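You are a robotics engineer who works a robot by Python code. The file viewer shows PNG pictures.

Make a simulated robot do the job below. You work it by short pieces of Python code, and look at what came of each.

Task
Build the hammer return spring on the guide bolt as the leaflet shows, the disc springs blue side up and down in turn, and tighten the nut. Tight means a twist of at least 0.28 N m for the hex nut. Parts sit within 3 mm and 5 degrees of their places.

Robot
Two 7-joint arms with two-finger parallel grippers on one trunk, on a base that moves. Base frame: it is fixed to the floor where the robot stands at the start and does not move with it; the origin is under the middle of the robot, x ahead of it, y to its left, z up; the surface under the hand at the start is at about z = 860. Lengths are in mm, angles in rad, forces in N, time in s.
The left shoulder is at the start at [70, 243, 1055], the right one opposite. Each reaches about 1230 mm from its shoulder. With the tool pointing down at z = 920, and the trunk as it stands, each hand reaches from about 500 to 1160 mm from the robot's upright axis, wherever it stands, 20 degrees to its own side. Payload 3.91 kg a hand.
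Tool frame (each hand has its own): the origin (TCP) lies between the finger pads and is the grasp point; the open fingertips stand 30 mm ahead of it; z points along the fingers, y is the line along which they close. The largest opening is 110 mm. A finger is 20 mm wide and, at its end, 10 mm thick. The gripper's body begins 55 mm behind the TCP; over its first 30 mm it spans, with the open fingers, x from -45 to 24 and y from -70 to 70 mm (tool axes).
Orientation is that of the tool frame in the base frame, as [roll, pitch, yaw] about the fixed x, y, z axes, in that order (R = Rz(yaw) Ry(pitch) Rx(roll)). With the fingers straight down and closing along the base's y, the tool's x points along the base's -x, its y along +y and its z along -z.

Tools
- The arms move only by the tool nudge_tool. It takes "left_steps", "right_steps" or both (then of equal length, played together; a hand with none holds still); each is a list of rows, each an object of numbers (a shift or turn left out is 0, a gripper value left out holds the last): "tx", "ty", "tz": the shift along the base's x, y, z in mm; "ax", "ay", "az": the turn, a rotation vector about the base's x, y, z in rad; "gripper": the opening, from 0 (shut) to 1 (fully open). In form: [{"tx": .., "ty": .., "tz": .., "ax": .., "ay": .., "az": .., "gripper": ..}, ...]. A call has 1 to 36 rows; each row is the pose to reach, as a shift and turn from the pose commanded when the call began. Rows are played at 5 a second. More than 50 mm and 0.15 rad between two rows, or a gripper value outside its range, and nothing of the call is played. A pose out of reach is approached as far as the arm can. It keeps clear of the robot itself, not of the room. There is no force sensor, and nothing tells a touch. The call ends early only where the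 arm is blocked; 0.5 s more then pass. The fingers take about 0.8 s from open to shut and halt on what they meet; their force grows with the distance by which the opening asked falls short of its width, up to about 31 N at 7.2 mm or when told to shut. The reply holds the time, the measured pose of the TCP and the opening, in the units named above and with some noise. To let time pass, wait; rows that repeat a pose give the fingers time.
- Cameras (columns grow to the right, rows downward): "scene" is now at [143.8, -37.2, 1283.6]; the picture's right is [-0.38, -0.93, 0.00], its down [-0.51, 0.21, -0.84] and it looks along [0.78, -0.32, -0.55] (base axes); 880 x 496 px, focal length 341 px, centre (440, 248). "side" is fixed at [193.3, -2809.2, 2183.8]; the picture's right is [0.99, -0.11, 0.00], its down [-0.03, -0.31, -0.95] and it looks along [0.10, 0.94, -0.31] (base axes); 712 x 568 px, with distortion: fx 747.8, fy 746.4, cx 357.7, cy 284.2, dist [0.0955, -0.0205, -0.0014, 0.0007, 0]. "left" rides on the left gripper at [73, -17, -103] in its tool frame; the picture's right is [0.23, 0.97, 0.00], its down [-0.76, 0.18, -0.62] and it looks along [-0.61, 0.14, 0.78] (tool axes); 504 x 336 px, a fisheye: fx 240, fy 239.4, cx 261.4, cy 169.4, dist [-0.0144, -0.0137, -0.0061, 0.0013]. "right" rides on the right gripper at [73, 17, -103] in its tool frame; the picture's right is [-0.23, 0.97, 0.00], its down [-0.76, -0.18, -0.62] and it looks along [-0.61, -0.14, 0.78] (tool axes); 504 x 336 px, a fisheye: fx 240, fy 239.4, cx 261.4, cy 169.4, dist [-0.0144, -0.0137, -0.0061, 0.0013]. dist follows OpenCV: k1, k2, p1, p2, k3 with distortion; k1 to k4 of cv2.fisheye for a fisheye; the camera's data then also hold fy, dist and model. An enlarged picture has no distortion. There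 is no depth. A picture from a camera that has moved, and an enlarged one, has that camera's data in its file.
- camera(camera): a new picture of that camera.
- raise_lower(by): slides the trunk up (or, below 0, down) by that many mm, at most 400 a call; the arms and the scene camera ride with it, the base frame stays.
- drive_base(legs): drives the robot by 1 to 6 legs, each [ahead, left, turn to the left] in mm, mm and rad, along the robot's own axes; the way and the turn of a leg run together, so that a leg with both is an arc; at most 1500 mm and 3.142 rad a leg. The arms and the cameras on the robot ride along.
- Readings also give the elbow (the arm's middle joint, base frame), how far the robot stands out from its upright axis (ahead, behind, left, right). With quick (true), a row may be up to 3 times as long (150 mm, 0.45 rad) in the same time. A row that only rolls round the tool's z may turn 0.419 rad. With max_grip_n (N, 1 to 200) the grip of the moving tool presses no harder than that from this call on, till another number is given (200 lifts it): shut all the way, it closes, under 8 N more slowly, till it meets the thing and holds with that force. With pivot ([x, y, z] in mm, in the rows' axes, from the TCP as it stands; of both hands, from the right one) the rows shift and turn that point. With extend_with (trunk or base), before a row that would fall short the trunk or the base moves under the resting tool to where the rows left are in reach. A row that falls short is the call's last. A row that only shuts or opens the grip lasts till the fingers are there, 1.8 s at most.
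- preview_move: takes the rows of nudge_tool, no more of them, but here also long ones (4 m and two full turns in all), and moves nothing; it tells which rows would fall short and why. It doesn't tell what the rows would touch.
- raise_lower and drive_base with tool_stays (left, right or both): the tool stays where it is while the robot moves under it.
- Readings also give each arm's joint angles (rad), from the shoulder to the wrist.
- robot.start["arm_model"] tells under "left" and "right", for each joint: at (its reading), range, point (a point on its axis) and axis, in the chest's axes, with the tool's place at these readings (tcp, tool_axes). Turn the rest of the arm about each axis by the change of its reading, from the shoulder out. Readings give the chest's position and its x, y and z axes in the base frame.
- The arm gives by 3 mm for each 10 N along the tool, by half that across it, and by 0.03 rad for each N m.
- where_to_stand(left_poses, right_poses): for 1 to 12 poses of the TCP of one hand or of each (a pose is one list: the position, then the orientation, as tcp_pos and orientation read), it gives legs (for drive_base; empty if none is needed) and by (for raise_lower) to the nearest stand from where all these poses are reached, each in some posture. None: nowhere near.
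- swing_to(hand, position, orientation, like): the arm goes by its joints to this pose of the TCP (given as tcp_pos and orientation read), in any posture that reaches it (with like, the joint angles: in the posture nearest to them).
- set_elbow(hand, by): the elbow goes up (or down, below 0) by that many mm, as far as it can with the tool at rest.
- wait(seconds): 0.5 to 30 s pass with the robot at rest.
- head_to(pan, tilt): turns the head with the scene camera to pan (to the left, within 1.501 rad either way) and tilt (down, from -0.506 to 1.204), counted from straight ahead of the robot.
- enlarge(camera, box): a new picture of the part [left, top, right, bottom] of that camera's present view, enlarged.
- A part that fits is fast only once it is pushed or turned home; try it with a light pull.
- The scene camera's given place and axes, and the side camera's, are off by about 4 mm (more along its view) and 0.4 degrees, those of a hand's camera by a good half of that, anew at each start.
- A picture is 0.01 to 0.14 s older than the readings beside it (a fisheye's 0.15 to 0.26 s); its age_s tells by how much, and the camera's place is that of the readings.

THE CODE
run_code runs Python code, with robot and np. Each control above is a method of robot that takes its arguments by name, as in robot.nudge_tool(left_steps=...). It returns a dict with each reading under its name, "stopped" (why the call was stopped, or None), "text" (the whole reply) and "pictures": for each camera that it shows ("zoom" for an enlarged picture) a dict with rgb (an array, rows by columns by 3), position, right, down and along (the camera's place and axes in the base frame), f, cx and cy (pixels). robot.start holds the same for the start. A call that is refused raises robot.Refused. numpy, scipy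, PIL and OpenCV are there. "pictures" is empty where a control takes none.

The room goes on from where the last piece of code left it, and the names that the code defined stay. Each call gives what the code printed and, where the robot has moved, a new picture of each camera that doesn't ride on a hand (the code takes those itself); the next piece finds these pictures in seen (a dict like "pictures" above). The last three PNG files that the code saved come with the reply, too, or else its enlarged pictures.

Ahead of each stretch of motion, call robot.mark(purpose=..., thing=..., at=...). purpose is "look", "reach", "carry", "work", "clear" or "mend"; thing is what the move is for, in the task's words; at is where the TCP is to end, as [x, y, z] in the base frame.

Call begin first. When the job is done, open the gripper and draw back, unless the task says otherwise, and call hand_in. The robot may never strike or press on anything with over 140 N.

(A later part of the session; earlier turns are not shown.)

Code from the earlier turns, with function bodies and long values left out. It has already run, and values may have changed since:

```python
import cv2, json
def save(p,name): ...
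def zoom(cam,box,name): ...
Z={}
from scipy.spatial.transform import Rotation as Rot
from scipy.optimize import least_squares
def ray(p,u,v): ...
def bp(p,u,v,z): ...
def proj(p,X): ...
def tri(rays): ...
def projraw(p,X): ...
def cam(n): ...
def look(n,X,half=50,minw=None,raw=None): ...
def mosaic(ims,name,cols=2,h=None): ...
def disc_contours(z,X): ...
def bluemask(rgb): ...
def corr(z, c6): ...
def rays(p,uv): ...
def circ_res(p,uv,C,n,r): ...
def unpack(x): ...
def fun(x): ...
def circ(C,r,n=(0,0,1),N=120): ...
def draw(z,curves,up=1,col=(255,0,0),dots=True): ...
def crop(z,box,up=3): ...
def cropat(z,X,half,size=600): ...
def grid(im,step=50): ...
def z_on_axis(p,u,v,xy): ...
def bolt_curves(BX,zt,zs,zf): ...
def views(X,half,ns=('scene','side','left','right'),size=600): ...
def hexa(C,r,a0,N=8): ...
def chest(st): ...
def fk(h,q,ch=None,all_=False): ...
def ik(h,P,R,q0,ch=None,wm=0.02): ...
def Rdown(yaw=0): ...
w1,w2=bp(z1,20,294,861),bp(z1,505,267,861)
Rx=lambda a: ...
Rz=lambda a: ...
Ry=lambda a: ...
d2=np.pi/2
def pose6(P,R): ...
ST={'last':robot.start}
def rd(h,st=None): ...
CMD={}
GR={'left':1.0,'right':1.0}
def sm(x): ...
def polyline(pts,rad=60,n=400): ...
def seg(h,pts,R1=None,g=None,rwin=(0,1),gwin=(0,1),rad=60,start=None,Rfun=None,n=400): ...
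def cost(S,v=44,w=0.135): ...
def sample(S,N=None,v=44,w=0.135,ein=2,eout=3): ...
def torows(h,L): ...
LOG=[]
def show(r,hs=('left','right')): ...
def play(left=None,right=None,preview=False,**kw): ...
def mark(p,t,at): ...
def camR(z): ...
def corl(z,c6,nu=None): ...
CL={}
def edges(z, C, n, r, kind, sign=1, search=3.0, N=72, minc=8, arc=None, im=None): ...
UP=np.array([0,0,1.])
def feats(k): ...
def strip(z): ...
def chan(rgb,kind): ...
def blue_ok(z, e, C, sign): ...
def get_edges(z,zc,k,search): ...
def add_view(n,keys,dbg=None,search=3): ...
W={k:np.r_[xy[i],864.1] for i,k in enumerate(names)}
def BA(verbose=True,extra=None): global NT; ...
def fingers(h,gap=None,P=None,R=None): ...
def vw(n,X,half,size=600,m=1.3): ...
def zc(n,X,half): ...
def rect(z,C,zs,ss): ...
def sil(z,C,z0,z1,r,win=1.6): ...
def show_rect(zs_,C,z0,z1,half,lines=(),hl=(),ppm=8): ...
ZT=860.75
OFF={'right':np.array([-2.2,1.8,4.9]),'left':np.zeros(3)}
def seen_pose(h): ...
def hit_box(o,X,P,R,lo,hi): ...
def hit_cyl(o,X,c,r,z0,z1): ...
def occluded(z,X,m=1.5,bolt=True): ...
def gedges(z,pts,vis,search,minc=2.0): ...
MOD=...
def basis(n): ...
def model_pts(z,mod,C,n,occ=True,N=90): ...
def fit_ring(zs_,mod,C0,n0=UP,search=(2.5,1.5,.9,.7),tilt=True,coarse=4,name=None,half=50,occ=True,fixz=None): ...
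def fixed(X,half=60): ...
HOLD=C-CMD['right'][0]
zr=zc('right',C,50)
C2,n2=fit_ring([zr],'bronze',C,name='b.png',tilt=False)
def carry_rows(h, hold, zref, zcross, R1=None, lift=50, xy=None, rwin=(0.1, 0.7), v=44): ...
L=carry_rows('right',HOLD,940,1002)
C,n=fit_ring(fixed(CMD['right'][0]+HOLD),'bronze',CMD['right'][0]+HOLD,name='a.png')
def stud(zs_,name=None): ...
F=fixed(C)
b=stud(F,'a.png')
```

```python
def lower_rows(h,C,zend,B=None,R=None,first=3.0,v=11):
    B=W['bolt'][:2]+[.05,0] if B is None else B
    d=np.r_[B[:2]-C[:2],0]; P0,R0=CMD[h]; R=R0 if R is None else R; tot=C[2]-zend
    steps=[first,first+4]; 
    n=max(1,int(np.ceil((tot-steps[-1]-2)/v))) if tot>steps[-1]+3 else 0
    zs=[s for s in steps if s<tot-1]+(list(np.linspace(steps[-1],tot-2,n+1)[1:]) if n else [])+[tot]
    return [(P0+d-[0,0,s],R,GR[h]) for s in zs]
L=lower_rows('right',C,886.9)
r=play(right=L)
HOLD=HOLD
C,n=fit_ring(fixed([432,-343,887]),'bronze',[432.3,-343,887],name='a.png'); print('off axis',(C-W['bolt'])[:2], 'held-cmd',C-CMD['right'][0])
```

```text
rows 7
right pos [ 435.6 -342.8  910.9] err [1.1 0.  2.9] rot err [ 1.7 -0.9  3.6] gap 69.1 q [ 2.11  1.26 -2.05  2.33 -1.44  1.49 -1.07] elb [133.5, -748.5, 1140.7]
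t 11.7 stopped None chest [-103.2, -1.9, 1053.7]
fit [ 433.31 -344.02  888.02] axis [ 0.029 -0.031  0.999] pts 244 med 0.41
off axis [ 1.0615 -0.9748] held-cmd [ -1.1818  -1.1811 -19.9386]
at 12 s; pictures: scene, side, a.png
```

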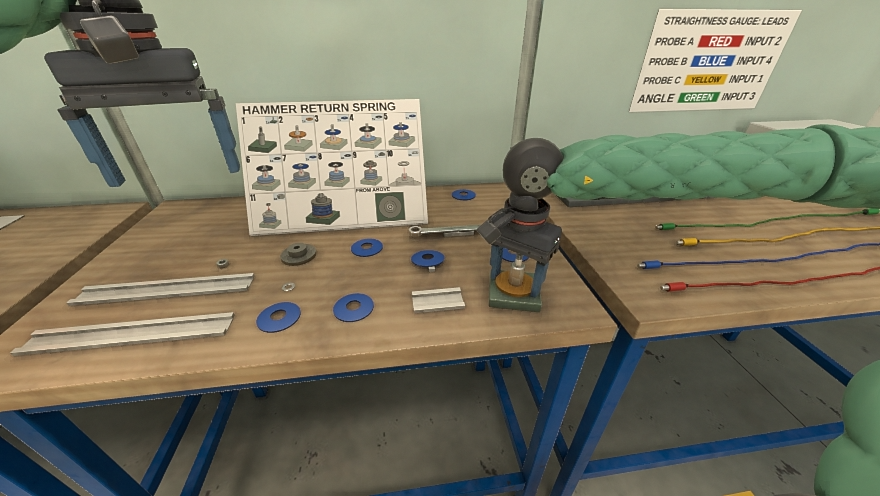

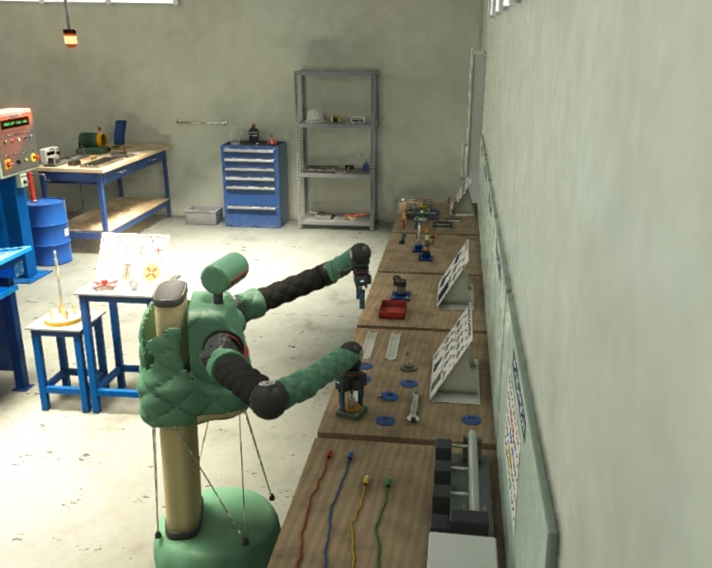

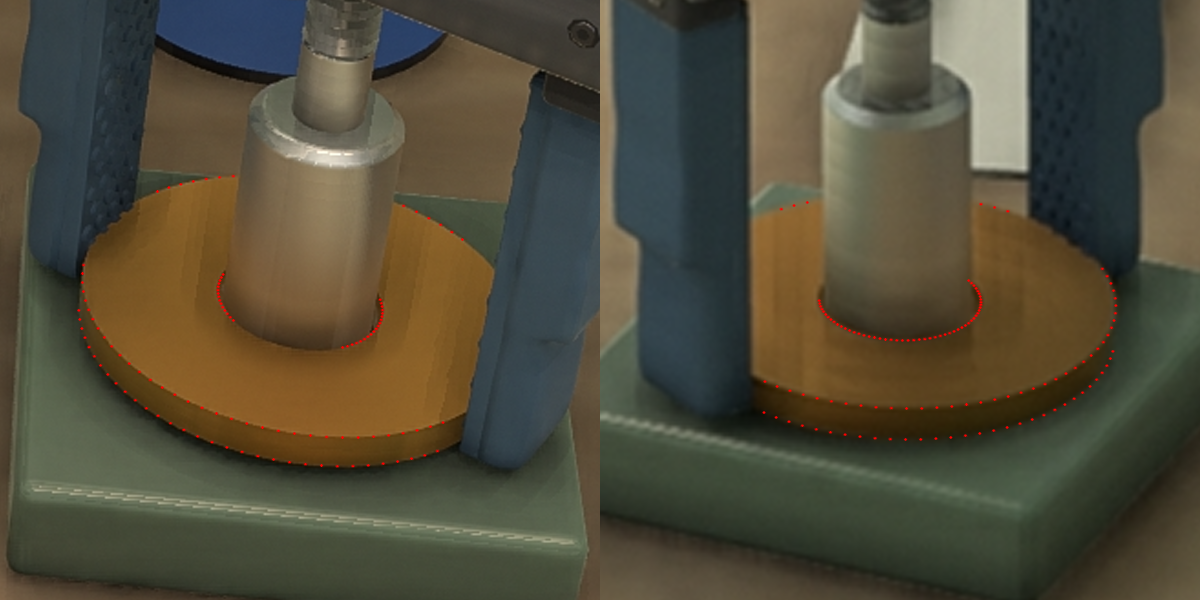

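```python
F=fixed([432,-343,915],70)
def guide(F,z0,z1,r=12.35,win=1.6):
    A=[];b=[]
    for z in F:
        (l,rr),lat=sil(z,W['bolt'],z0,z1,r,win); A.append(lat[:2]);b.append((l+rr)/2); print(z['cam'],round(l,2),round(rr,2),end=' | ')
    d=np.linalg.solve(A,b); print(d.round(2)); return d
guide(F,903,922);guide(F,934,941,5.9)
mosaic(show_rect(F,W['bolt'],870,970,42,lines=(6,12.35,36),ppm=7),'a.png')
print(cam('right')['position'],cam('scene')['position'])
save(vw('right',C+[0,0,20],60),'b.png')
```

```text
scene -12.49 12.24 | side -11.61 13.13 | [ 0.72 -0.41]
scene -5.94 5.64 | side -5.6 6.55 | [ 0.46 -0.17]
[ 412.6 -271.6 1014.6] [  32.1  -35.9 1284.4]
at 12 s; pictures: a.png, b.png
```

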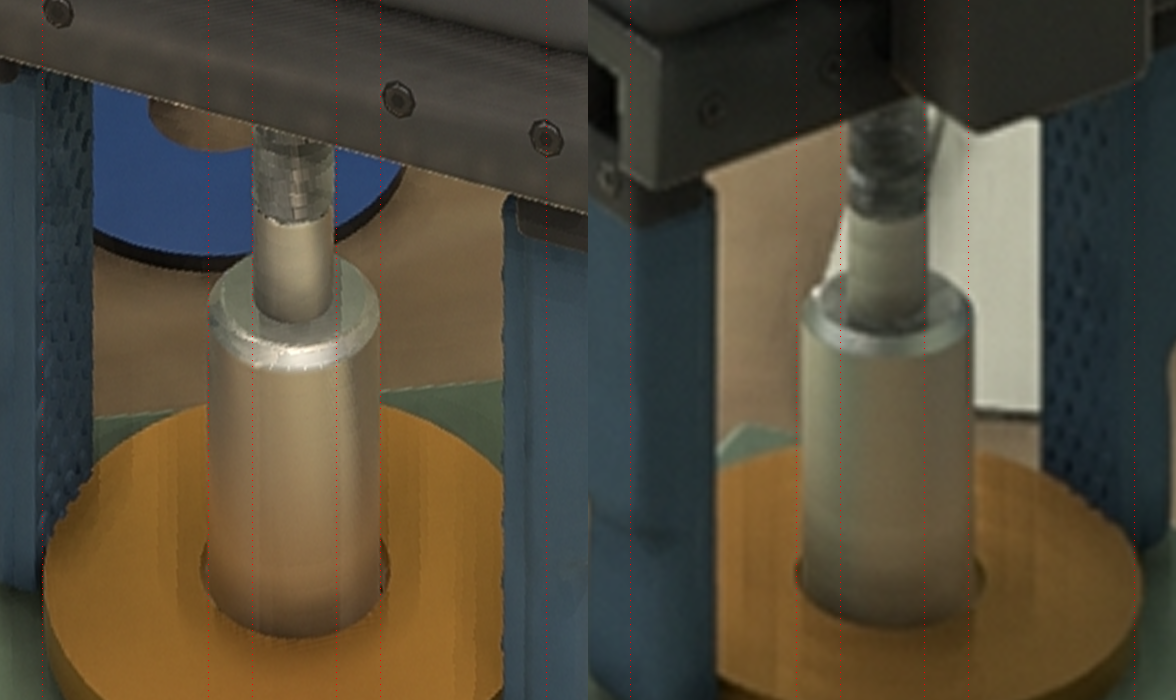

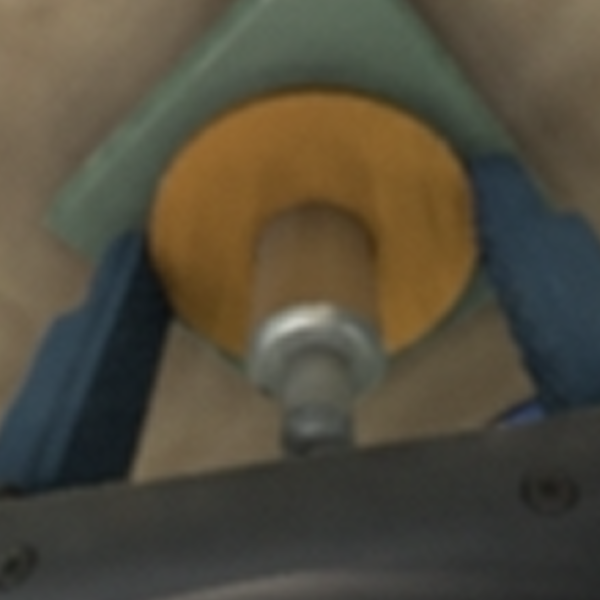

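```python
OFF['right']=np.array([-2.0,0.5,4.9])
ZC={'right':884.7}   # commanded TCP height at which the fingertips just meet the bench
mark('clear','base washer',CMD['right'][0]+[0,0,45])
P,R=CMD['right']
r=play(right=[(P,R,84/110)])
tg=np.r_[W['B'][:2]-OFF['right'][:2],ZC['right']]
L=sample(seg('right',[P+[0,0,42],np.r_[tg[:2],P[2]+42],tg],rad=[30,40]),v=40,ein=1,eout=5)
print(np.array([l[0] for l in L]).round(1))
mark('reach','first disc spring (blue side up)',tg)
r=play(right=L)
F=fixed(W['B']); C,n=fit_ring(F,'up',W['B'],coarse=0)
mosaic([vw(n_,W['B']+[0,0,5],55,600) for n_ in('scene','side','right')],'a.png',cols=3)
F=fixed([432,-343,915],70); C,n=fit_ring(F,'bronze',[433,-343.5,886.6],name='b.png',coarse=2); b=stud(F); guide(F,903,922)
```

```text
rows 1
right pos [ 434.7 -343.9  909.8] err [ 0.2 -1.1  1.8] rot err [0.6 1.  3.6] gap 84.3 q [ 2.11  1.26 -2.05  2.33 -1.44  1.49 -1.07] elb [133.5, -748.5, 1140.7]
t 12.5 stopped None chest [-102.8, -2.1, 1053.6]
[[ 434.8 -343.   926.1]
 [ 454.5 -355.5  949.6]
 [ 485.1 -374.8  950. ]
 [ 515.7 -394.2  950. ]
 [ 539.7 -409.4  941.7]
 [ 549.  -415.3  920.9]
 [ 549.8 -415.8  902.8]
 [ 549.8 -415.8  890.7]
 [ 549.8 -415.8  884.7]]
rows 9
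right pos [ 549.4 -413.2  890.3] err [-0.4  2.6  5.6] rot err [0.6 1.  3.6] gap 84.3 q [ 2.04  1.21 -2.07  2.04 -1.46  1.45 -1.31] elb [167.8, -737.3, 1141.5]
t 14.7 stopped None chest [-103.1, -1.8, 1054.3]
fit [ 547.82 -415.19  863.54] axis [0. 0. 1.] pts 358 med 0.25
fit [ 433.25 -343.6   886.48] axis [ 0.001 -0.     1.   ] pts 351 med 0.28
fit [ 432.73 -343.11  958.8 ] axis [ 0. -0.  1.] pts 120 med 0.41
scene -12.55 12.19 | side -11.61 13.12 | [ 0.73 -0.34]
at 15 s; pictures: scene, side, a.png, b.png
```

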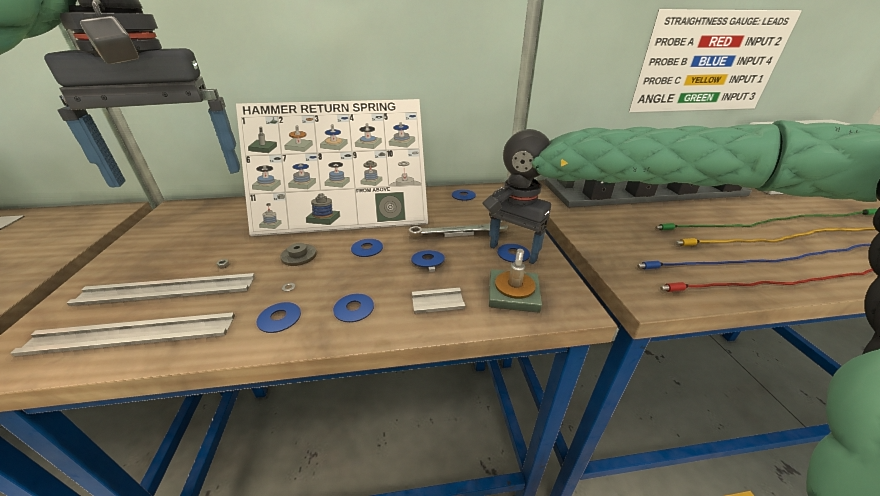

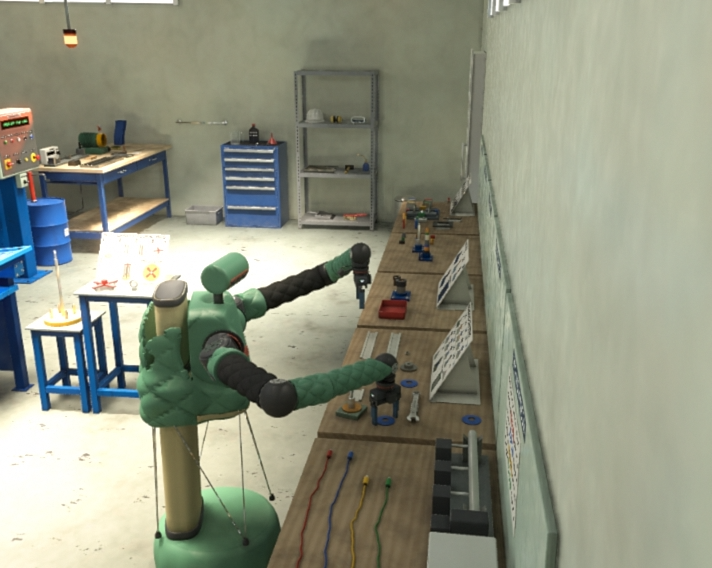

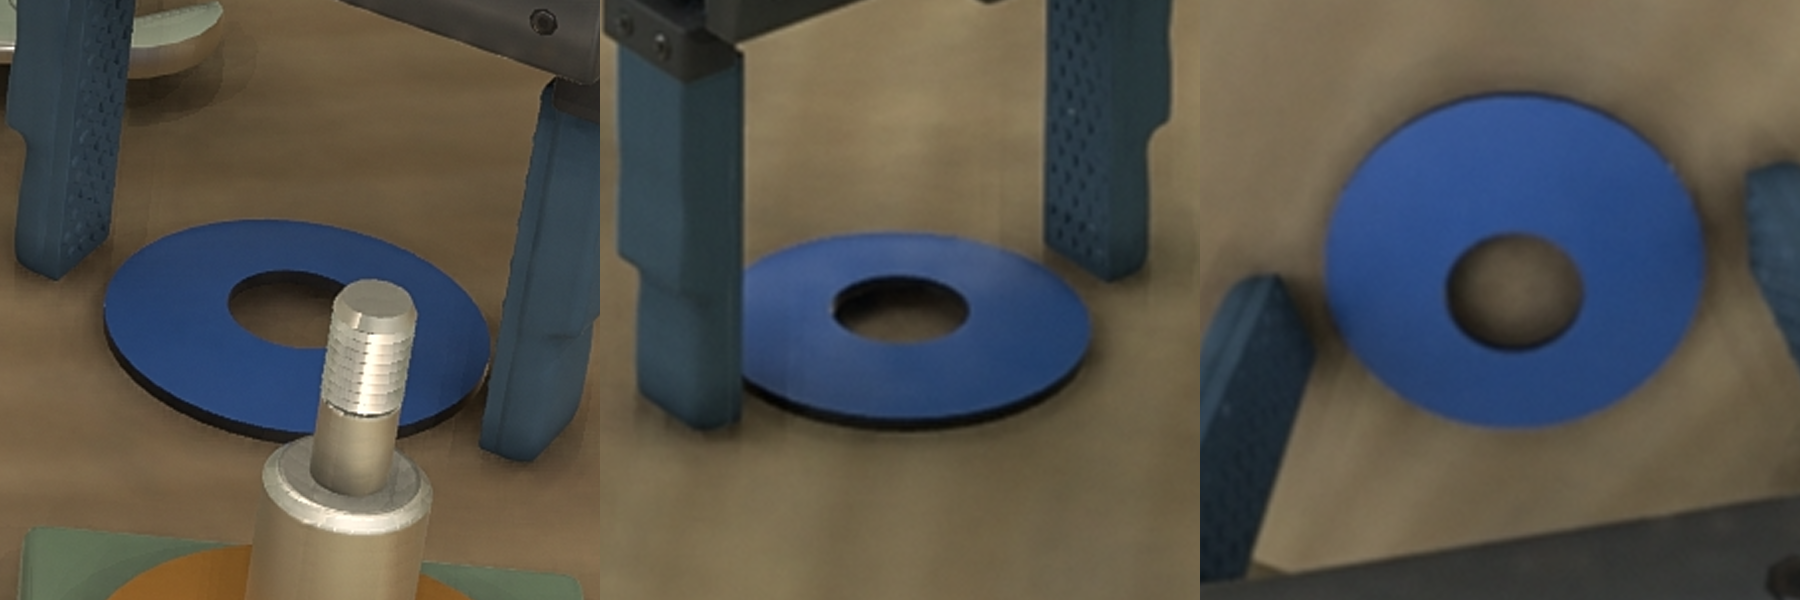

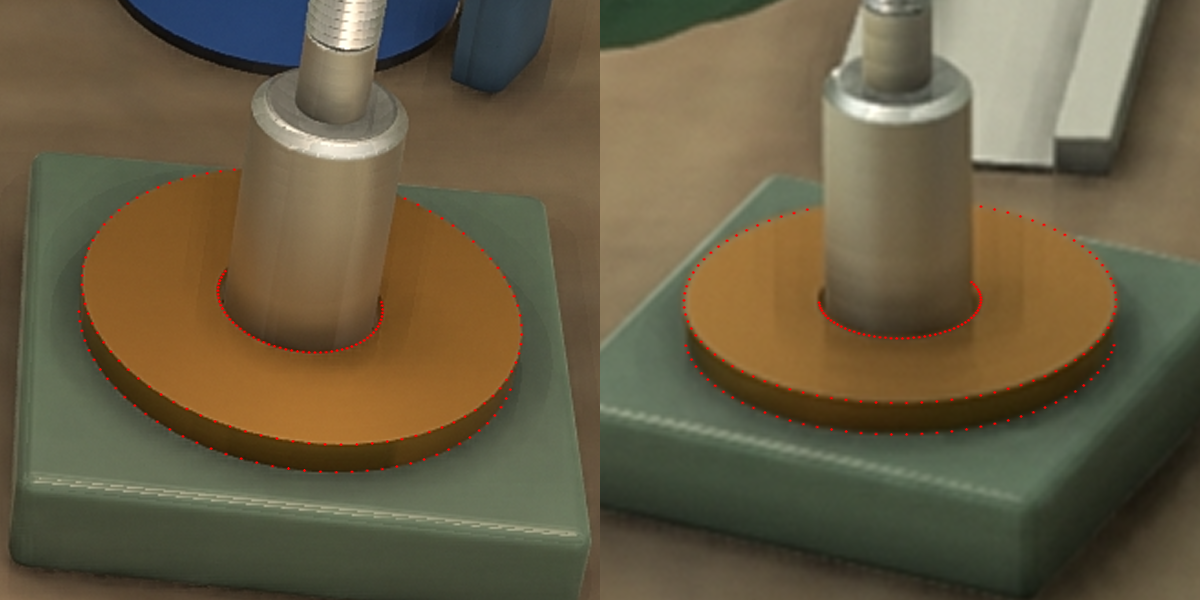

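```python
V=[vw(n_,W['B']+[0,0,5],55,600) for n_ in('scene','side')]
P,R=CMD['right']
for a,b in(((56,279),(446,243)),((108,241),(510,281)),((528,461),(38,388)),((577,414),(103,429))):
    X,e=tri([ray(V[0],*a),ray(V[1],*b)]); print(X.round(1),np.round(e,2),'tool',(R.T@(X-P)).round(1))
print(cam('right')['position']-R@[73,17,-103], P)
for t,c,r_ in LOG: print(t,np.round(np.array(r_['right_tcp_pos'])-c['right'][0],1),r_['right_elbow'])
```

```text
[ 579.9 -383.1  861.1] [0.03 0.03] tool [13.2 42.3 23.6]
[ 589.  -399.2  860.9] [0.55 0.55] tool [-5.3 42.2 23.8]
[ 497.4 -431.1  862.1] [0.05 0.05] tool [ 12.9 -53.1  22.6]
[ 506.8 -447.8  862. ] [0.47 0.47] tool [ -6.3 -53.2  22.7]
[ 548.6776 -413.3199  889.9   ] [ 549.7964 -415.7568  884.7   ]
5.4 [0.7 0.7 2.6] [278.2, -659.4, 1179.7]
6.9 [0.5 0.7 1.8] [286.1, -664.4, 1158.9]
10.0 [-0.3 -0.2  2.2] [129.7, -745.6, 1154.0]
11.7 [1.1 0.  2.9] [133.5, -748.5, 1140.7]
12.5 [ 0.2 -1.1  1.8] [133.5, -748.5, 1140.7]
14.7 [-0.4  2.6  5.6] [167.8, -737.3, 1141.5]
at 15 s; pictures: 255_zoom.png, 257_zoom.png
```

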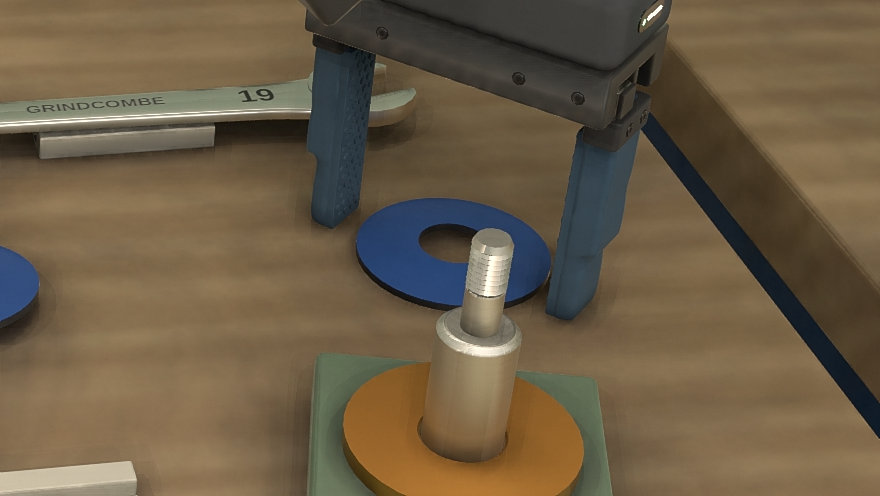

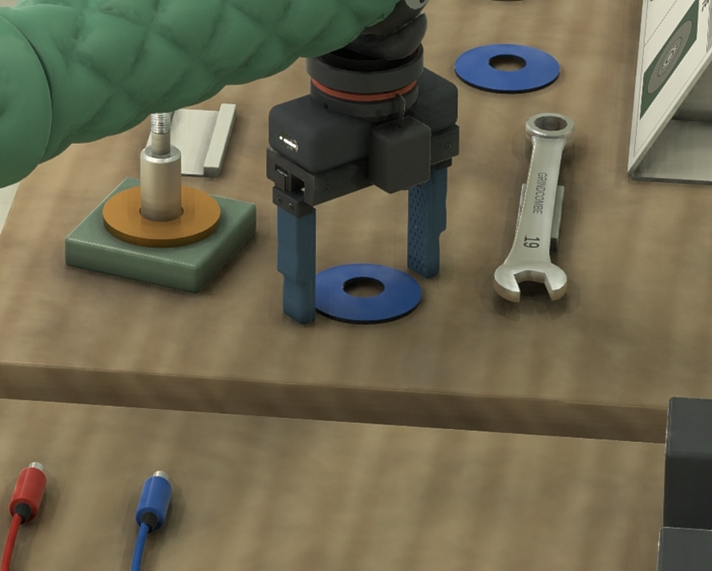

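```python
W['bolt']=np.array([432.9,-343.35,958.6])
P,R=CMD['right']
r=play(right=[(P,R,61/110)])
C,n=fit_ring(fixed(W['B']),'up',W['B'],coarse=3,name='a.png'); HOLD=C-P; print(HOLD)
```

```text
rows 1
right pos [ 549.7 -413.5  890.3] err [-0.1  2.3  5.6] rot err [0.6 1.  3.6] gap 68.6 q [ 2.04  1.21 -2.07  2.04 -1.46  1.45 -1.31] elb [167.8, -737.3, 1141.5]
t 15.9 stopped None chest [-102.9, -2.2, 1054.1]
fit [ 548.44 -415.25  863.56] axis [-0.    -0.001  1.   ] pts 310 med 0.25
[ -1.3557   0.5025 -21.1448]
at 16 s; pictures: scene, side, a.png
```

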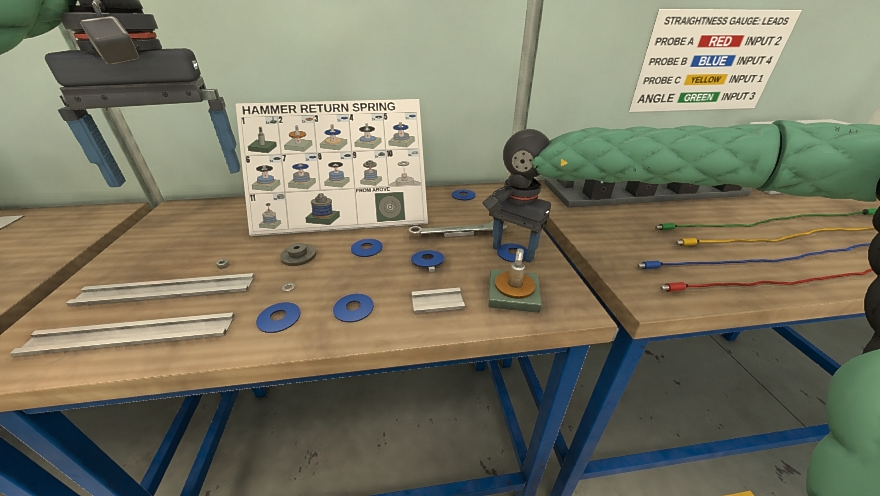

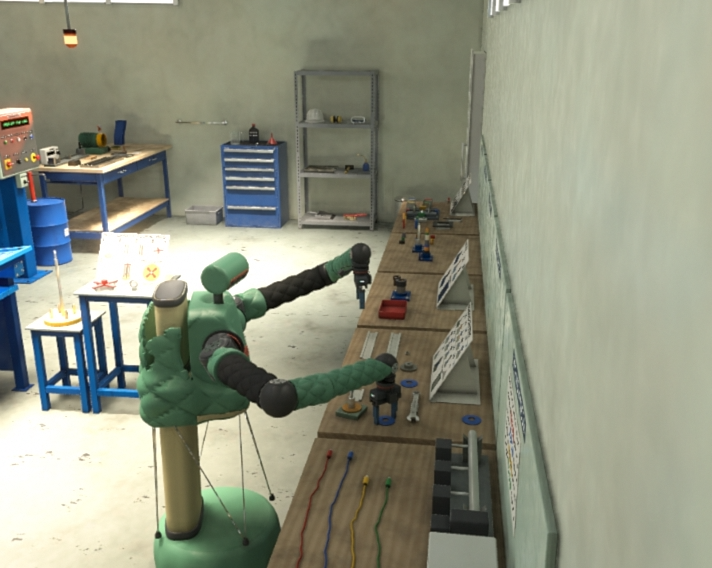

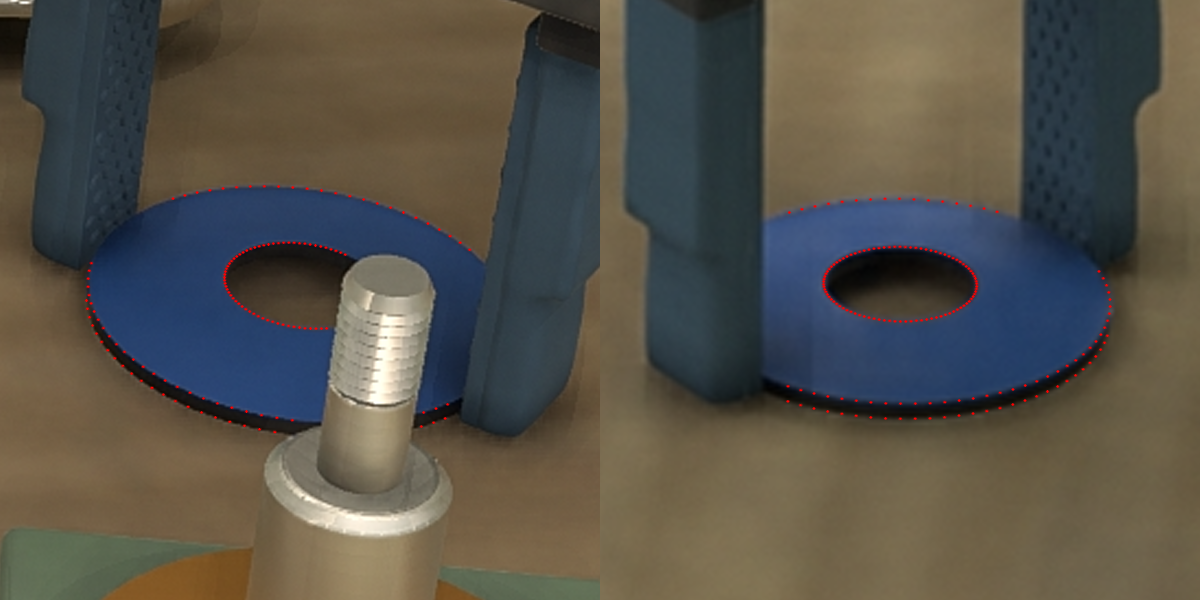

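```python
HOLD=HOLD+[0,0,-1.0]
P0=CMD['right'][0]; B=W['bolt'][:2]
end=np.r_[B,933]-HOLD; over=np.r_[B,997]-HOLD; u=(P0-over)[:2]/np.linalg.norm((P0-over)[:2])
L=sample(seg('right',[P0+[0,0,55],np.r_[over[:2]+u*70,over[2]],over,end],rad=[40,40,28]),v=42,ein=2,eout=5)
print(np.array([l[0]+HOLD for l in L]).round(1))
mark('carry','first disc spring (blue side up)',np.r_[B,889.3]-HOLD)
r=play(right=L)
def check_held(mod,name='a.png',coarse=4):
    X=CMD['right'][0]+HOLD; F=fixed(X); C,n=fit_ring(F,mod,X,name=name,coarse=coarse); b=stud(F)
    print('off axis',(C-W['bolt'])[:2].round(2),'stud',(b-W['bolt']).round(2),'held-cmd',(C-CMD['right'][0]).round(2)); return C,n,b
C,n,b=check_held('up')
```

```text
[[ 548.4 -415.3  874.7]
 [ 546.8 -414.2  899. ]
 [ 535.9 -407.5  933. ]
 [ 517.1 -395.7  961.9]
 [ 494.4 -381.7  986.6]
 [ 465.1 -363.4  996.9]
 [ 440.2 -347.9  991.4]
 [ 432.9 -343.4  969.5]
 [ 432.9 -343.4  951.3]
 [ 432.9 -343.4  939.1]
 [ 432.9 -343.4  933. ]]
rows 11
right pos [ 433.8 -343.5  956.8] err [-0.5  0.4  1.7] rot err [2.  0.5 2.6] gap 68.6 q [ 2.16  1.26 -2.    2.32 -1.36  1.55 -1.08] elb [131.9, -745.7, 1150.9]
t 18.6 stopped None chest [-103.1, -2.4, 1054.4]
fit [ 431.88 -343.68  930.54] axis [ 0.002 -0.001  1.   ] pts 313 med 0.33
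fit [ 433.08 -343.43  958.48] axis [ 0. -0.  1.] pts 184 med 0.45
off axis [-1.02 -0.33] stud [ 0.18 -0.08 -0.12] held-cmd [ -2.38   0.17 -24.61]
at 19 s; pictures: scene, side, a.png
```

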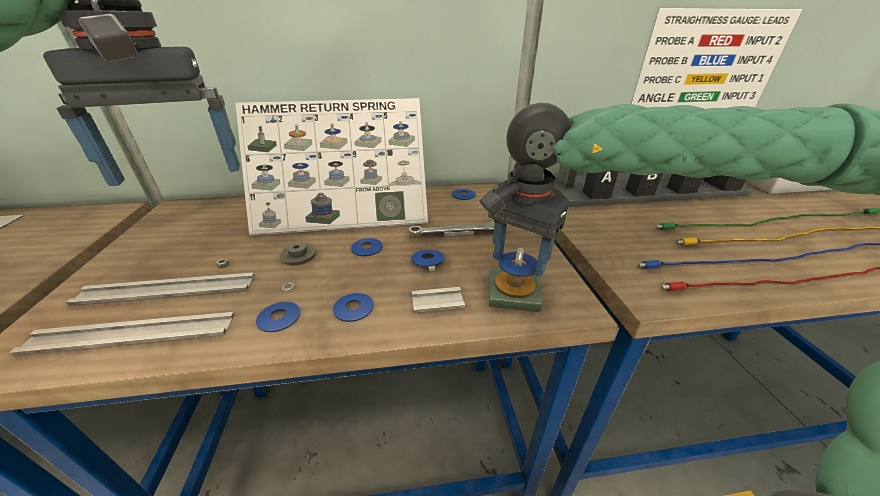

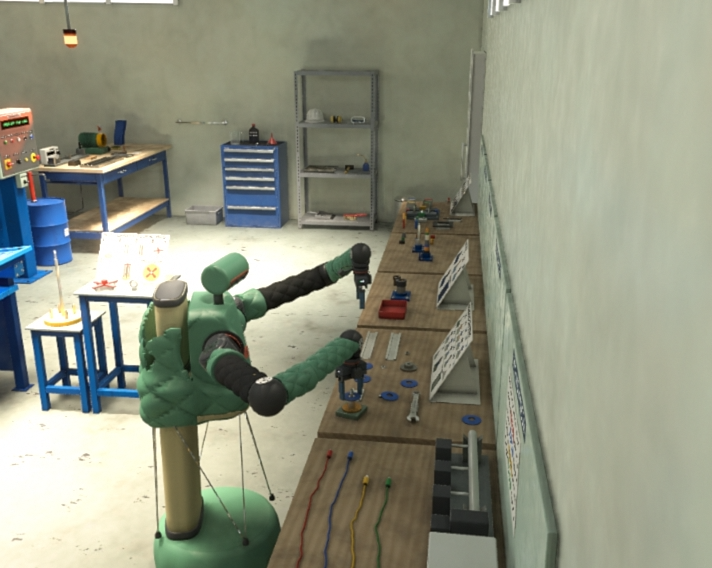

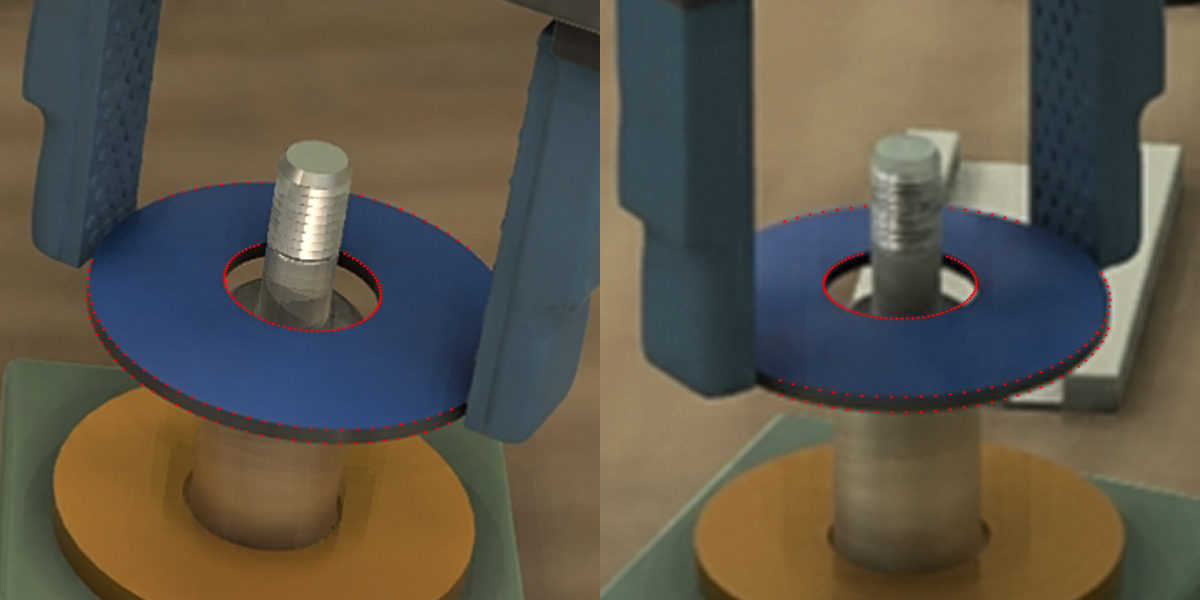

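```python
ZC['right']=887.0; OFF['right']=np.array([-2.2,1.0,2.7])
W['bolt']=np.array([433.0,-343.4,958.6]); HOLD=C-CMD['right'][0]
DRIFT=np.array([-0.012,0.011,0])
def lower_rows(h,C,zend,B=None,R=None,first=2.0,v=9):
    B=W['bolt'][:2] if B is None else B
    d=np.r_[B[:2]-C[:2],0]; P0,R0=CMD[h]; R=R0 if R is None else R; tot=C[2]-zend
    steps=[first,first+4]
    n=max(1,int(np.ceil((tot-steps[-1]-2)/v))) if tot>steps[-1]+3 else 0
    zs=[s for s in steps if s<tot-1]+(list(np.linspace(steps[-1],tot-2,n+1)[1:]) if n else [])+[tot]
    return [(P0+d-[0,0,s]+DRIFT*s,R,GR[h]) for s in zs]
r=play(right=lower_rows('right',C,889.9))
X=CMD['right'][0]+HOLD; F=fixed(X+[0,0,15],70); C,n=fit_ring(F,'up',X,name='a.png',coarse=2); print((C-W['bolt'])[:2],C-CMD['right'][0]); guide(F,905,922)
```

```text
rows 7
right pos [ 435.1 -343.5  916.8] err [ 0.2 -0.4  2.3] rot err [2.  0.5 2.6] gap 68.6 q [ 2.1   1.26 -2.03  2.33 -1.43  1.5  -1.07] elb [135.6, -749.2, 1143.1]
t 20.5 stopped None chest [-103.0, -2.2, 1057.4]
fit [ 432.74 -342.79  890.78] axis [ 0.003 -0.002  1.   ] pts 245 med 0.49
[-0.2595  0.6061] [ -2.1498   0.3267 -23.7295]
scene -12.25 12.44 | side -12.36 12.36 | [-0.01 -0.11]
at 21 s; pictures: scene, side, a.png
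```

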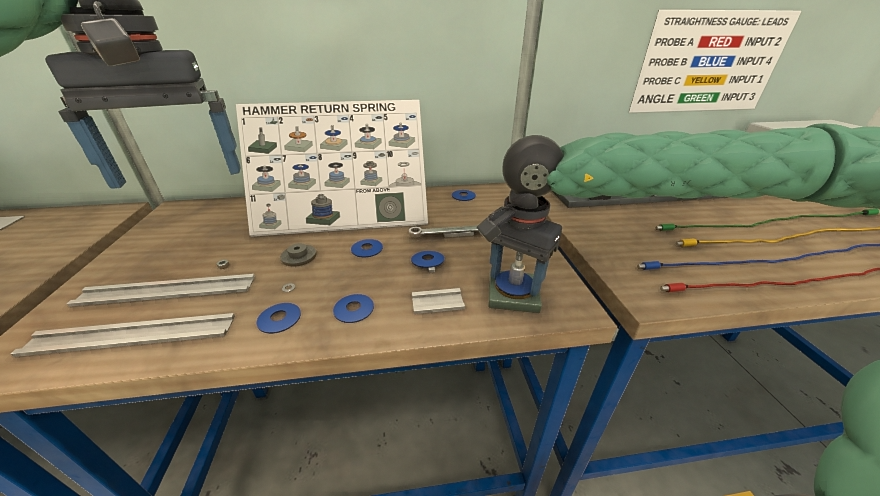

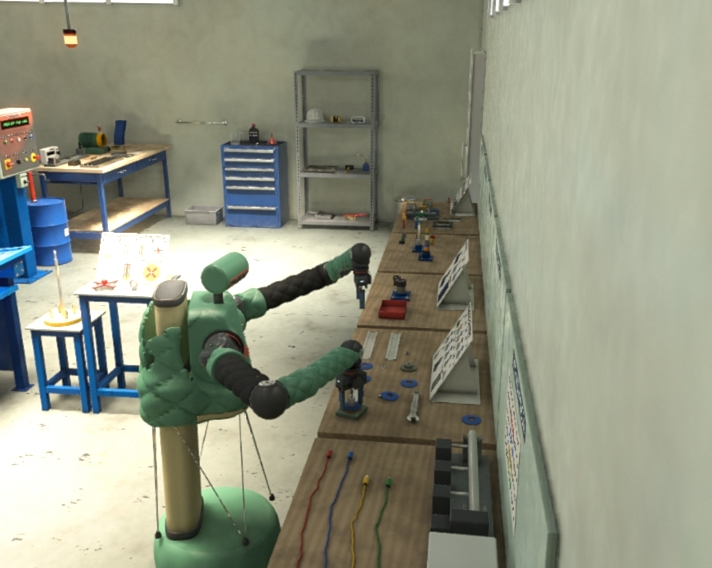

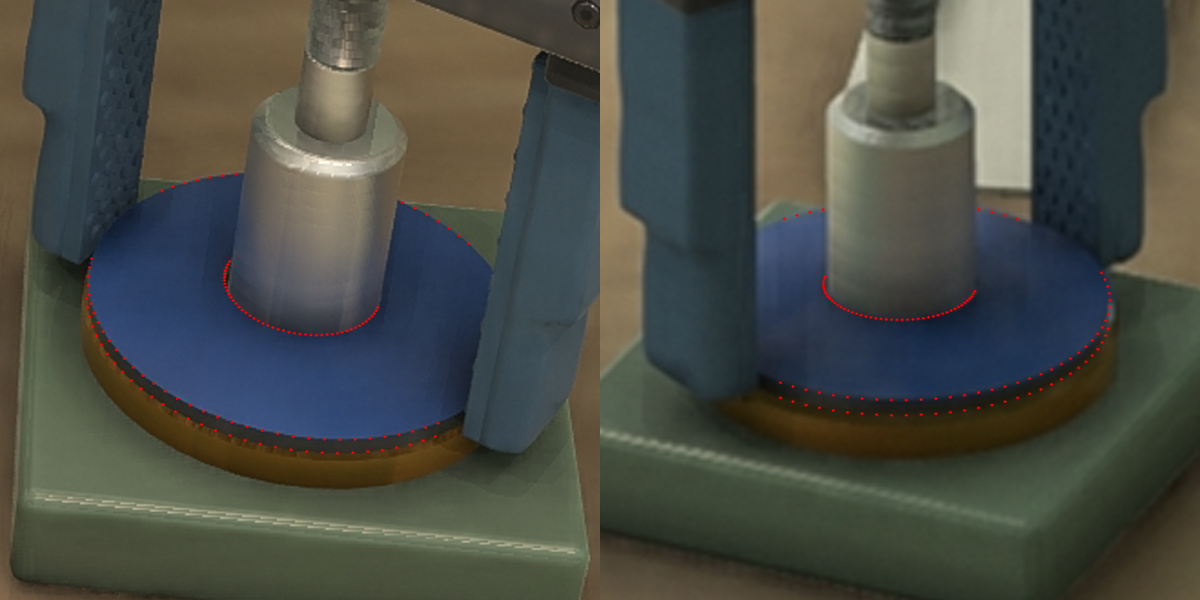

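```python
DRIFT=np.array([-0.003,0.002,0])
# camera axes in the tool frame, from the readings so far
RCT={'left':Rot.from_rotvec([-0.5679,-0.4496,1.2862]).as_matrix(),'right':Rot.from_rotvec([-0.478,-0.6024,1.7245]).as_matrix()}
PCT={'left':np.array([73,-17,-103.]),'right':np.array([73,17,-103.])}
def toolview(h,Xt,half=55):
    # enlarged hand picture with its pose given in the tool frame
    raw=cam(h); Rc=camR(raw); Xw=np.array(raw['position'])+Rc@RCT[h].T@(np.array(Xt,float)-PCT[h])
    z=look(h,Xw,half,raw=raw); z['position']=PCT[h].copy(); z['right'],z['down'],z['along']=RCT[h].T; return z
zt=toolview('right',[0,0,27])
Ct,nt=fit_ring([zt],[(35,0,'all'),(12.75,3,'near')],[-2,0,27.2],n0=-UP,occ=False,name='a.png')
REF={'right':Ct.copy()}
a=np.array([r_['left_tcp_pos'] for t,c,r_ in LOG]);print(a.mean(0),a.std(0)); o=np.array([Rot.from_matrix(rd('left',r_)[1]@Rdown().T).as_rotvec() for t,c,r_ in LOG]);print(o.mean(0),o.std(0))
CMD['left']=(a.mean(0),Rot.from_rotvec(o.mean(0)).as_matrix()@Rdown()); OFF['left']=np.array([-2.3,0.7,0.6]); ZC['left']=889.0
h1=corl(Z['h'],CL['scene']);print('long rail ends',bp(h1,745,276,867),bp(h1,712,372,861),bp(h1,826,100,867),bp(h1,803,170,861))
a1=corl(Z['a'],CL['scene']);print('short rail',[bp(a1,u,v,867).round() for u,v in((229,398),(381,383),(402,452),(240,470))],'block',bp(a1,285,312,867))
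```

```text
fit [-0.5   1.76 23.34] axis [ 0.003  0.007 -1.   ] pts 116 med 0.6
[ 519.2778  108.2889 1154.6889] [0.22   0.1853 0.11  ]
[ 0.0016  0.003  -0.0006] [0. 0. 0.]
long rail ends [561.0549 132.4608 867.    ] [519.0461 142.0829 861.    ] [668.5148 105.9367 867.    ] [626.5274 115.6162 861.    ]
short rail [array([ 501., -168.,  867.]), array([ 478., -255.,  867.]), array([ 430., -242.,  867.]), array([ 452., -156.,  867.])] block [ 554.7322 -227.1862  867.    ]
at 21 s; pictures: a.png
```

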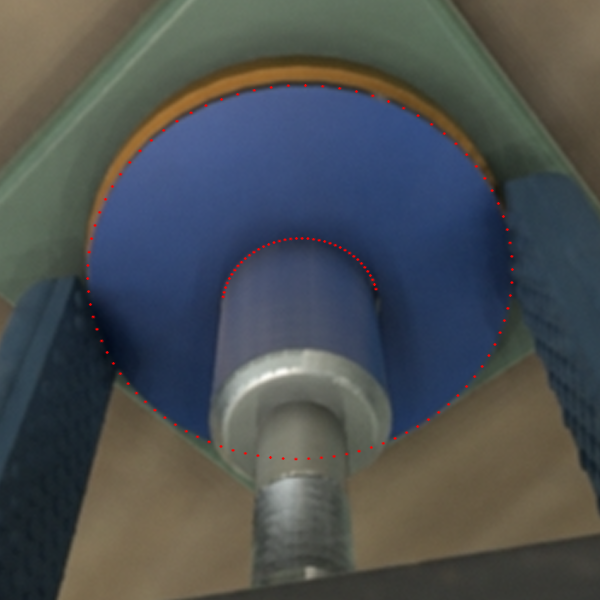

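```python
from scipy.spatial import cKDTree
def boxpts(lo,hi,step=6):
    ax=[np.linspace(l,h,max(2,int(np.ceil((h-l)/step))+1)) for l,h in zip(lo,hi)]
    G=np.stack(np.meshgrid(*ax,indexing='ij'),-1).reshape(-1,3); m=((np.abs(G-lo)<1e-6)|(np.abs(G-hi)<1e-6)).any(1); return G[m]
def handpts(h,g):
    g=g*55; s=-1 if h=='left' else 1
    f=[boxpts([-10,g,5],[10,g+10,30],4),boxpts([-10,-g-10,5],[10,-g,30],4),boxpts([-11,g,-55],[11,g+17,5]),boxpts([-11,-g-17,-55],[11,-g,5])]
    b=[boxpts([-45,-72,-125],[28,72,-55],10),boxpts([-45,-48,-235],[45,48,-125],12),boxpts([28,s*17-25,-140],[98,s*17+25,-85],10)]
    return np.concatenate(f+b)
def sd_cyl(X,c,r,z1):
    a=np.linalg.norm(X[:,:2]-c[:2],axis=1)-r;b=X[:,2]-z1
    return np.hypot(np.maximum(a,0),np.maximum(b,0))+np.minimum(np.maximum(a,b),0)
STK={'top':892.3}
LF=[np.array([736,-284,863.]),np.array([840,124,863.]),np.array([882,-321,1125.])]
def sd_leaf(X):
    u=LF[1]-LF[0];lu=np.linalg.norm(u);u/=lu;v=LF[2]-LF[0];v-=u*(u@v);lv=np.linalg.norm(v);v/=lv;n=np.cross(u,v);Y=X-LF[0]
    a=Y@u;b=Y@v;return np.sqrt((a-np.clip(a,0,lu))**2+(b-np.clip(b,0,lv))**2+(Y@n)**2)
WN=np.array([-np.cos(np.radians(14.37)),np.sin(np.radians(14.37)),0])
def clear(left=None,right=None,sub=3,held=None):
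    Ls={h:[(*CMD[h],GR[h])]+list(L or []) for h,L in(('left',left),('right',right))};N=max(len(L) for L in Ls.values());out=[]
    for i in range(1,N):
        row={}
        for f in np.linspace(0,1,sub+1)[1:]:
            pts={}
            for h,L in Ls.items():
                a,b=L[min(i-1,len(L)-1)],L[min(i,len(L)-1)]
                R=Rot.from_rotvec(f*Rot.from_matrix(b[1]@a[1].T).as_rotvec()).as_matrix()@a[1];P=a[0]+(b[0]-a[0])*f+OFF[h]
                hp=handpts(h,a[2]+(b[2]-a[2])*f)
                if held and h in held: hp=np.concatenate([hp,circ([0,0,29],35,N=40)])
                X=hp@R.T+P;pts[h]=X
                if len(L)>1:
                    B=W['bolt']
                    for k,v in(('bolt',min(sd_cyl(X,B,6,B[2]).min(),sd_cyl(X,B,12.4,B[2]-31).min())),('stack',sd_cyl(X,B,35,STK['top']).min()),('table',X[:,2].min()-ZT),('leaf',sd_leaf(X).min()),('wall',((X-w2)@WN).min())):
                        row[h[0]+k]=min(row.get(h[0]+k,1e9),v)
            row['hands']=min(row.get('hands',1e9),cKDTree(pts['left']).query(pts['right'])[0].min())
        out.append(row)
    for k in out[0]:
        v=[o[k] for o in out]
        if min(v)<60: print(k,np.round(v).astype(int))
HP=np.array([490.,-130,1060])      # plane of the left fingertips at the handover
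RHL=Rx(-d2)@Rdown(0); RHR=Rx(d2)@Rdown(-d2)
P,R=CMD['right']; g84=84/110
wait_=HP+[0,-30-28,0]-OFF['right']
SR=seg('right',[P+[0,0,85],wait_+[0,-35,0],wait_],RHR,rwin=(.17,.95),rad=[45,40],start=(P,R,g84))
tg=np.r_[W['D'][:2]-OFF['left'][:2],ZC['left']]
SL=seg('left',[tg+[0,0,90],tg],Rdown(0),g=g84,gwin=(.1,.6),rad=70)
LR=[(P,R,g84)]*2+sample(SR); LL=sample(SL,N=len(LR),eout=6)
print(len(LR)); print(np.array([l[0] for l in LL]).round())
clear(LL,LR)
_=play(LL,LR,preview=True)
```

```text
18
[[ 519.  103. 1149.]
 [ 518.   92. 1138.]
 [ 517.   76. 1121.]
 [ 516.   60. 1104.]
 [ 515.   43. 1087.]
 [ 513.   27. 1071.]
 [ 512.   11. 1054.]
 [ 511.   -6. 1037.]
 [ 510.  -21. 1020.]
 [ 509.  -35. 1001.]
 [ 508.  -47.  981.]
 [ 508.  -55.  959.]
 [ 507.  -59.  939.]
 [ 507.  -61.  922.]
 [ 507.  -62.  909.]
 [ 507.  -62.  899.]
 [ 507.  -62.  892.]
 [ 507.  -62.  889.]]
ltable [259 248 231 214 197 180 164 147 130 111  90  68  49  32  19   9   2  -1]
rbolt [14 14 18 29 30 25 25 30 41 55 68 64 62 62 64 61 56 56]
rstack [ -1   7   7  20  46  64  76  84  91  99 109 121 126 125 125 125 123 123]
rtable [ 26  26  31  51  77  95 107 116 123 129 136 143 152 156 155 155 154 154]
hands [294 281 260 241 228 210 196 183 172 146 120 102  87  75  65  55  48  43]
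preview 18 every row is in reach
at 21 s; pictures: scene, side
```

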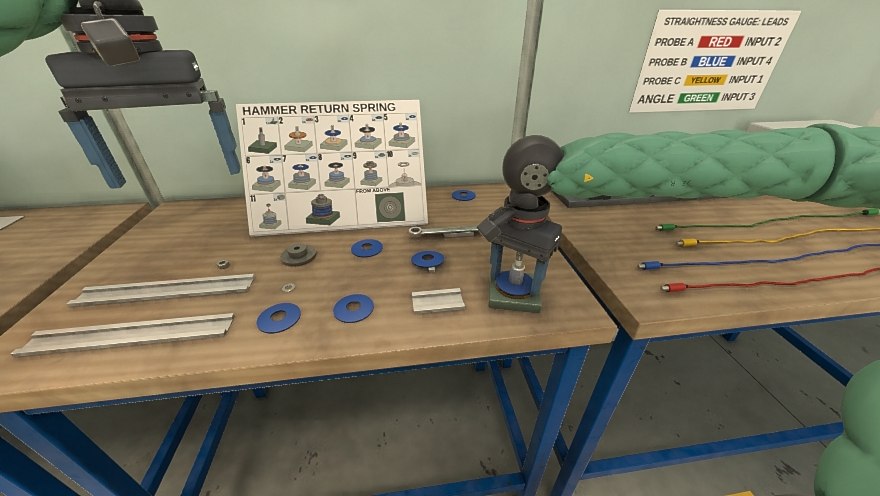

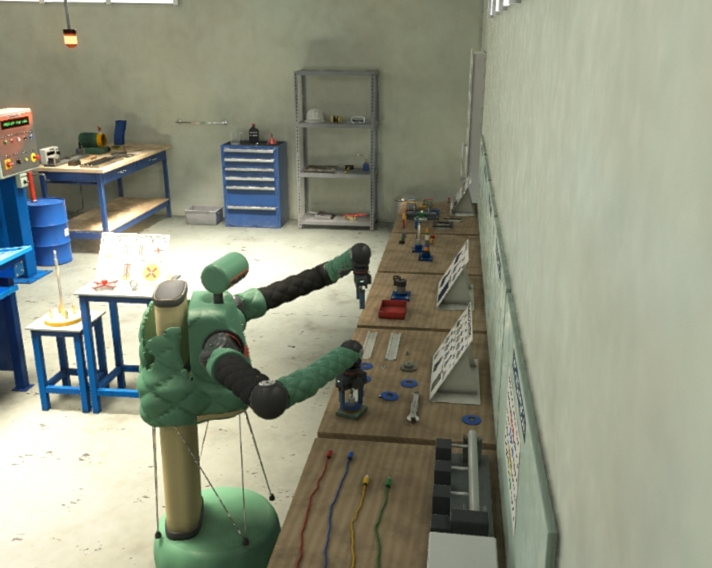

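```python
sv=(dict(CMD),dict(GR))
CMD['left']=(LL[-1][0],LL[-1][1]);CMD['right']=(LR[-1][0],LR[-1][1]);GR.update(left=61/110,right=g84)
def left_swing():
    P,R=CMD['left']; end=HP+[0,30,0]-OFF['left']
    return sample(seg('left',[P+[0,0,60],end+[0,38,-25],end],RHL,rwin=(.1,.92),rad=[45,40]),eout=3)
L2=left_swing(); print(len(L2)); clear(L2,None,held=['left'])
CMD.update(sv[0]);GR.update(sv[1])
```

```text
15
ltable [  4  18  30  40  48  57  65  74  84  95 107 110 113 118 123]
hands [33 31 40 50 55 62 73 71 63 59 58 55 48 39 30]
at 21 s; pictures: none, as the robot has not moved
```

```python
mark('clear','first disc spring',CMD['right'][0])
P,R=CMD['right']; r=play(right=[(P,R,g84)])
LR=sample(SR); LL=sample(SL,N=len(LR),eout=6)
mark('reach','second disc spring (to be turned blue side down)',tg)
r=play(LL,LR)
mosaic([vw(n_,W['D']+[0,0,5],55,600) for n_ in('scene','side','left')],'a.png',cols=3)
```

```text
rows 1
right pos [ 435.2 -344.   917.2] err [ 0.3 -0.9  2.7] rot err [1.8 2.9 2.6] gap 83.7 q [ 2.1   1.26 -2.03  2.33 -1.43  1.5  -1.08] elb [135.7, -745.8, 1142.4]
t 21.1 stopped None chest [-103.1, -2.2, 1057.4]
rows 16
left pos [506.9 -60.5 890.2] err [-0.2  1.1  1.2] rot err [ 0.6 -3.   0.6] gap 84.1 q [ 1.65  0.44 -1.6   2.02 -1.52  1.54 -1.57] elb [459.2, 441.3, 1095.5]
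right pos [ 491.4 -188.6 1062.3] err [-0.8  0.4  5. ] rot err [-5.3  2.3  0.8] gap 83.7 q [ 1.74  1.27 -1.74  2.2   0.07  0.66 -1.62] elb [148.5, -749.3, 1084.4]
t 24.7 stopped None chest [-103.2, -3.1, 1056.4]
at 25 s; pictures: scene, side, a.png
```

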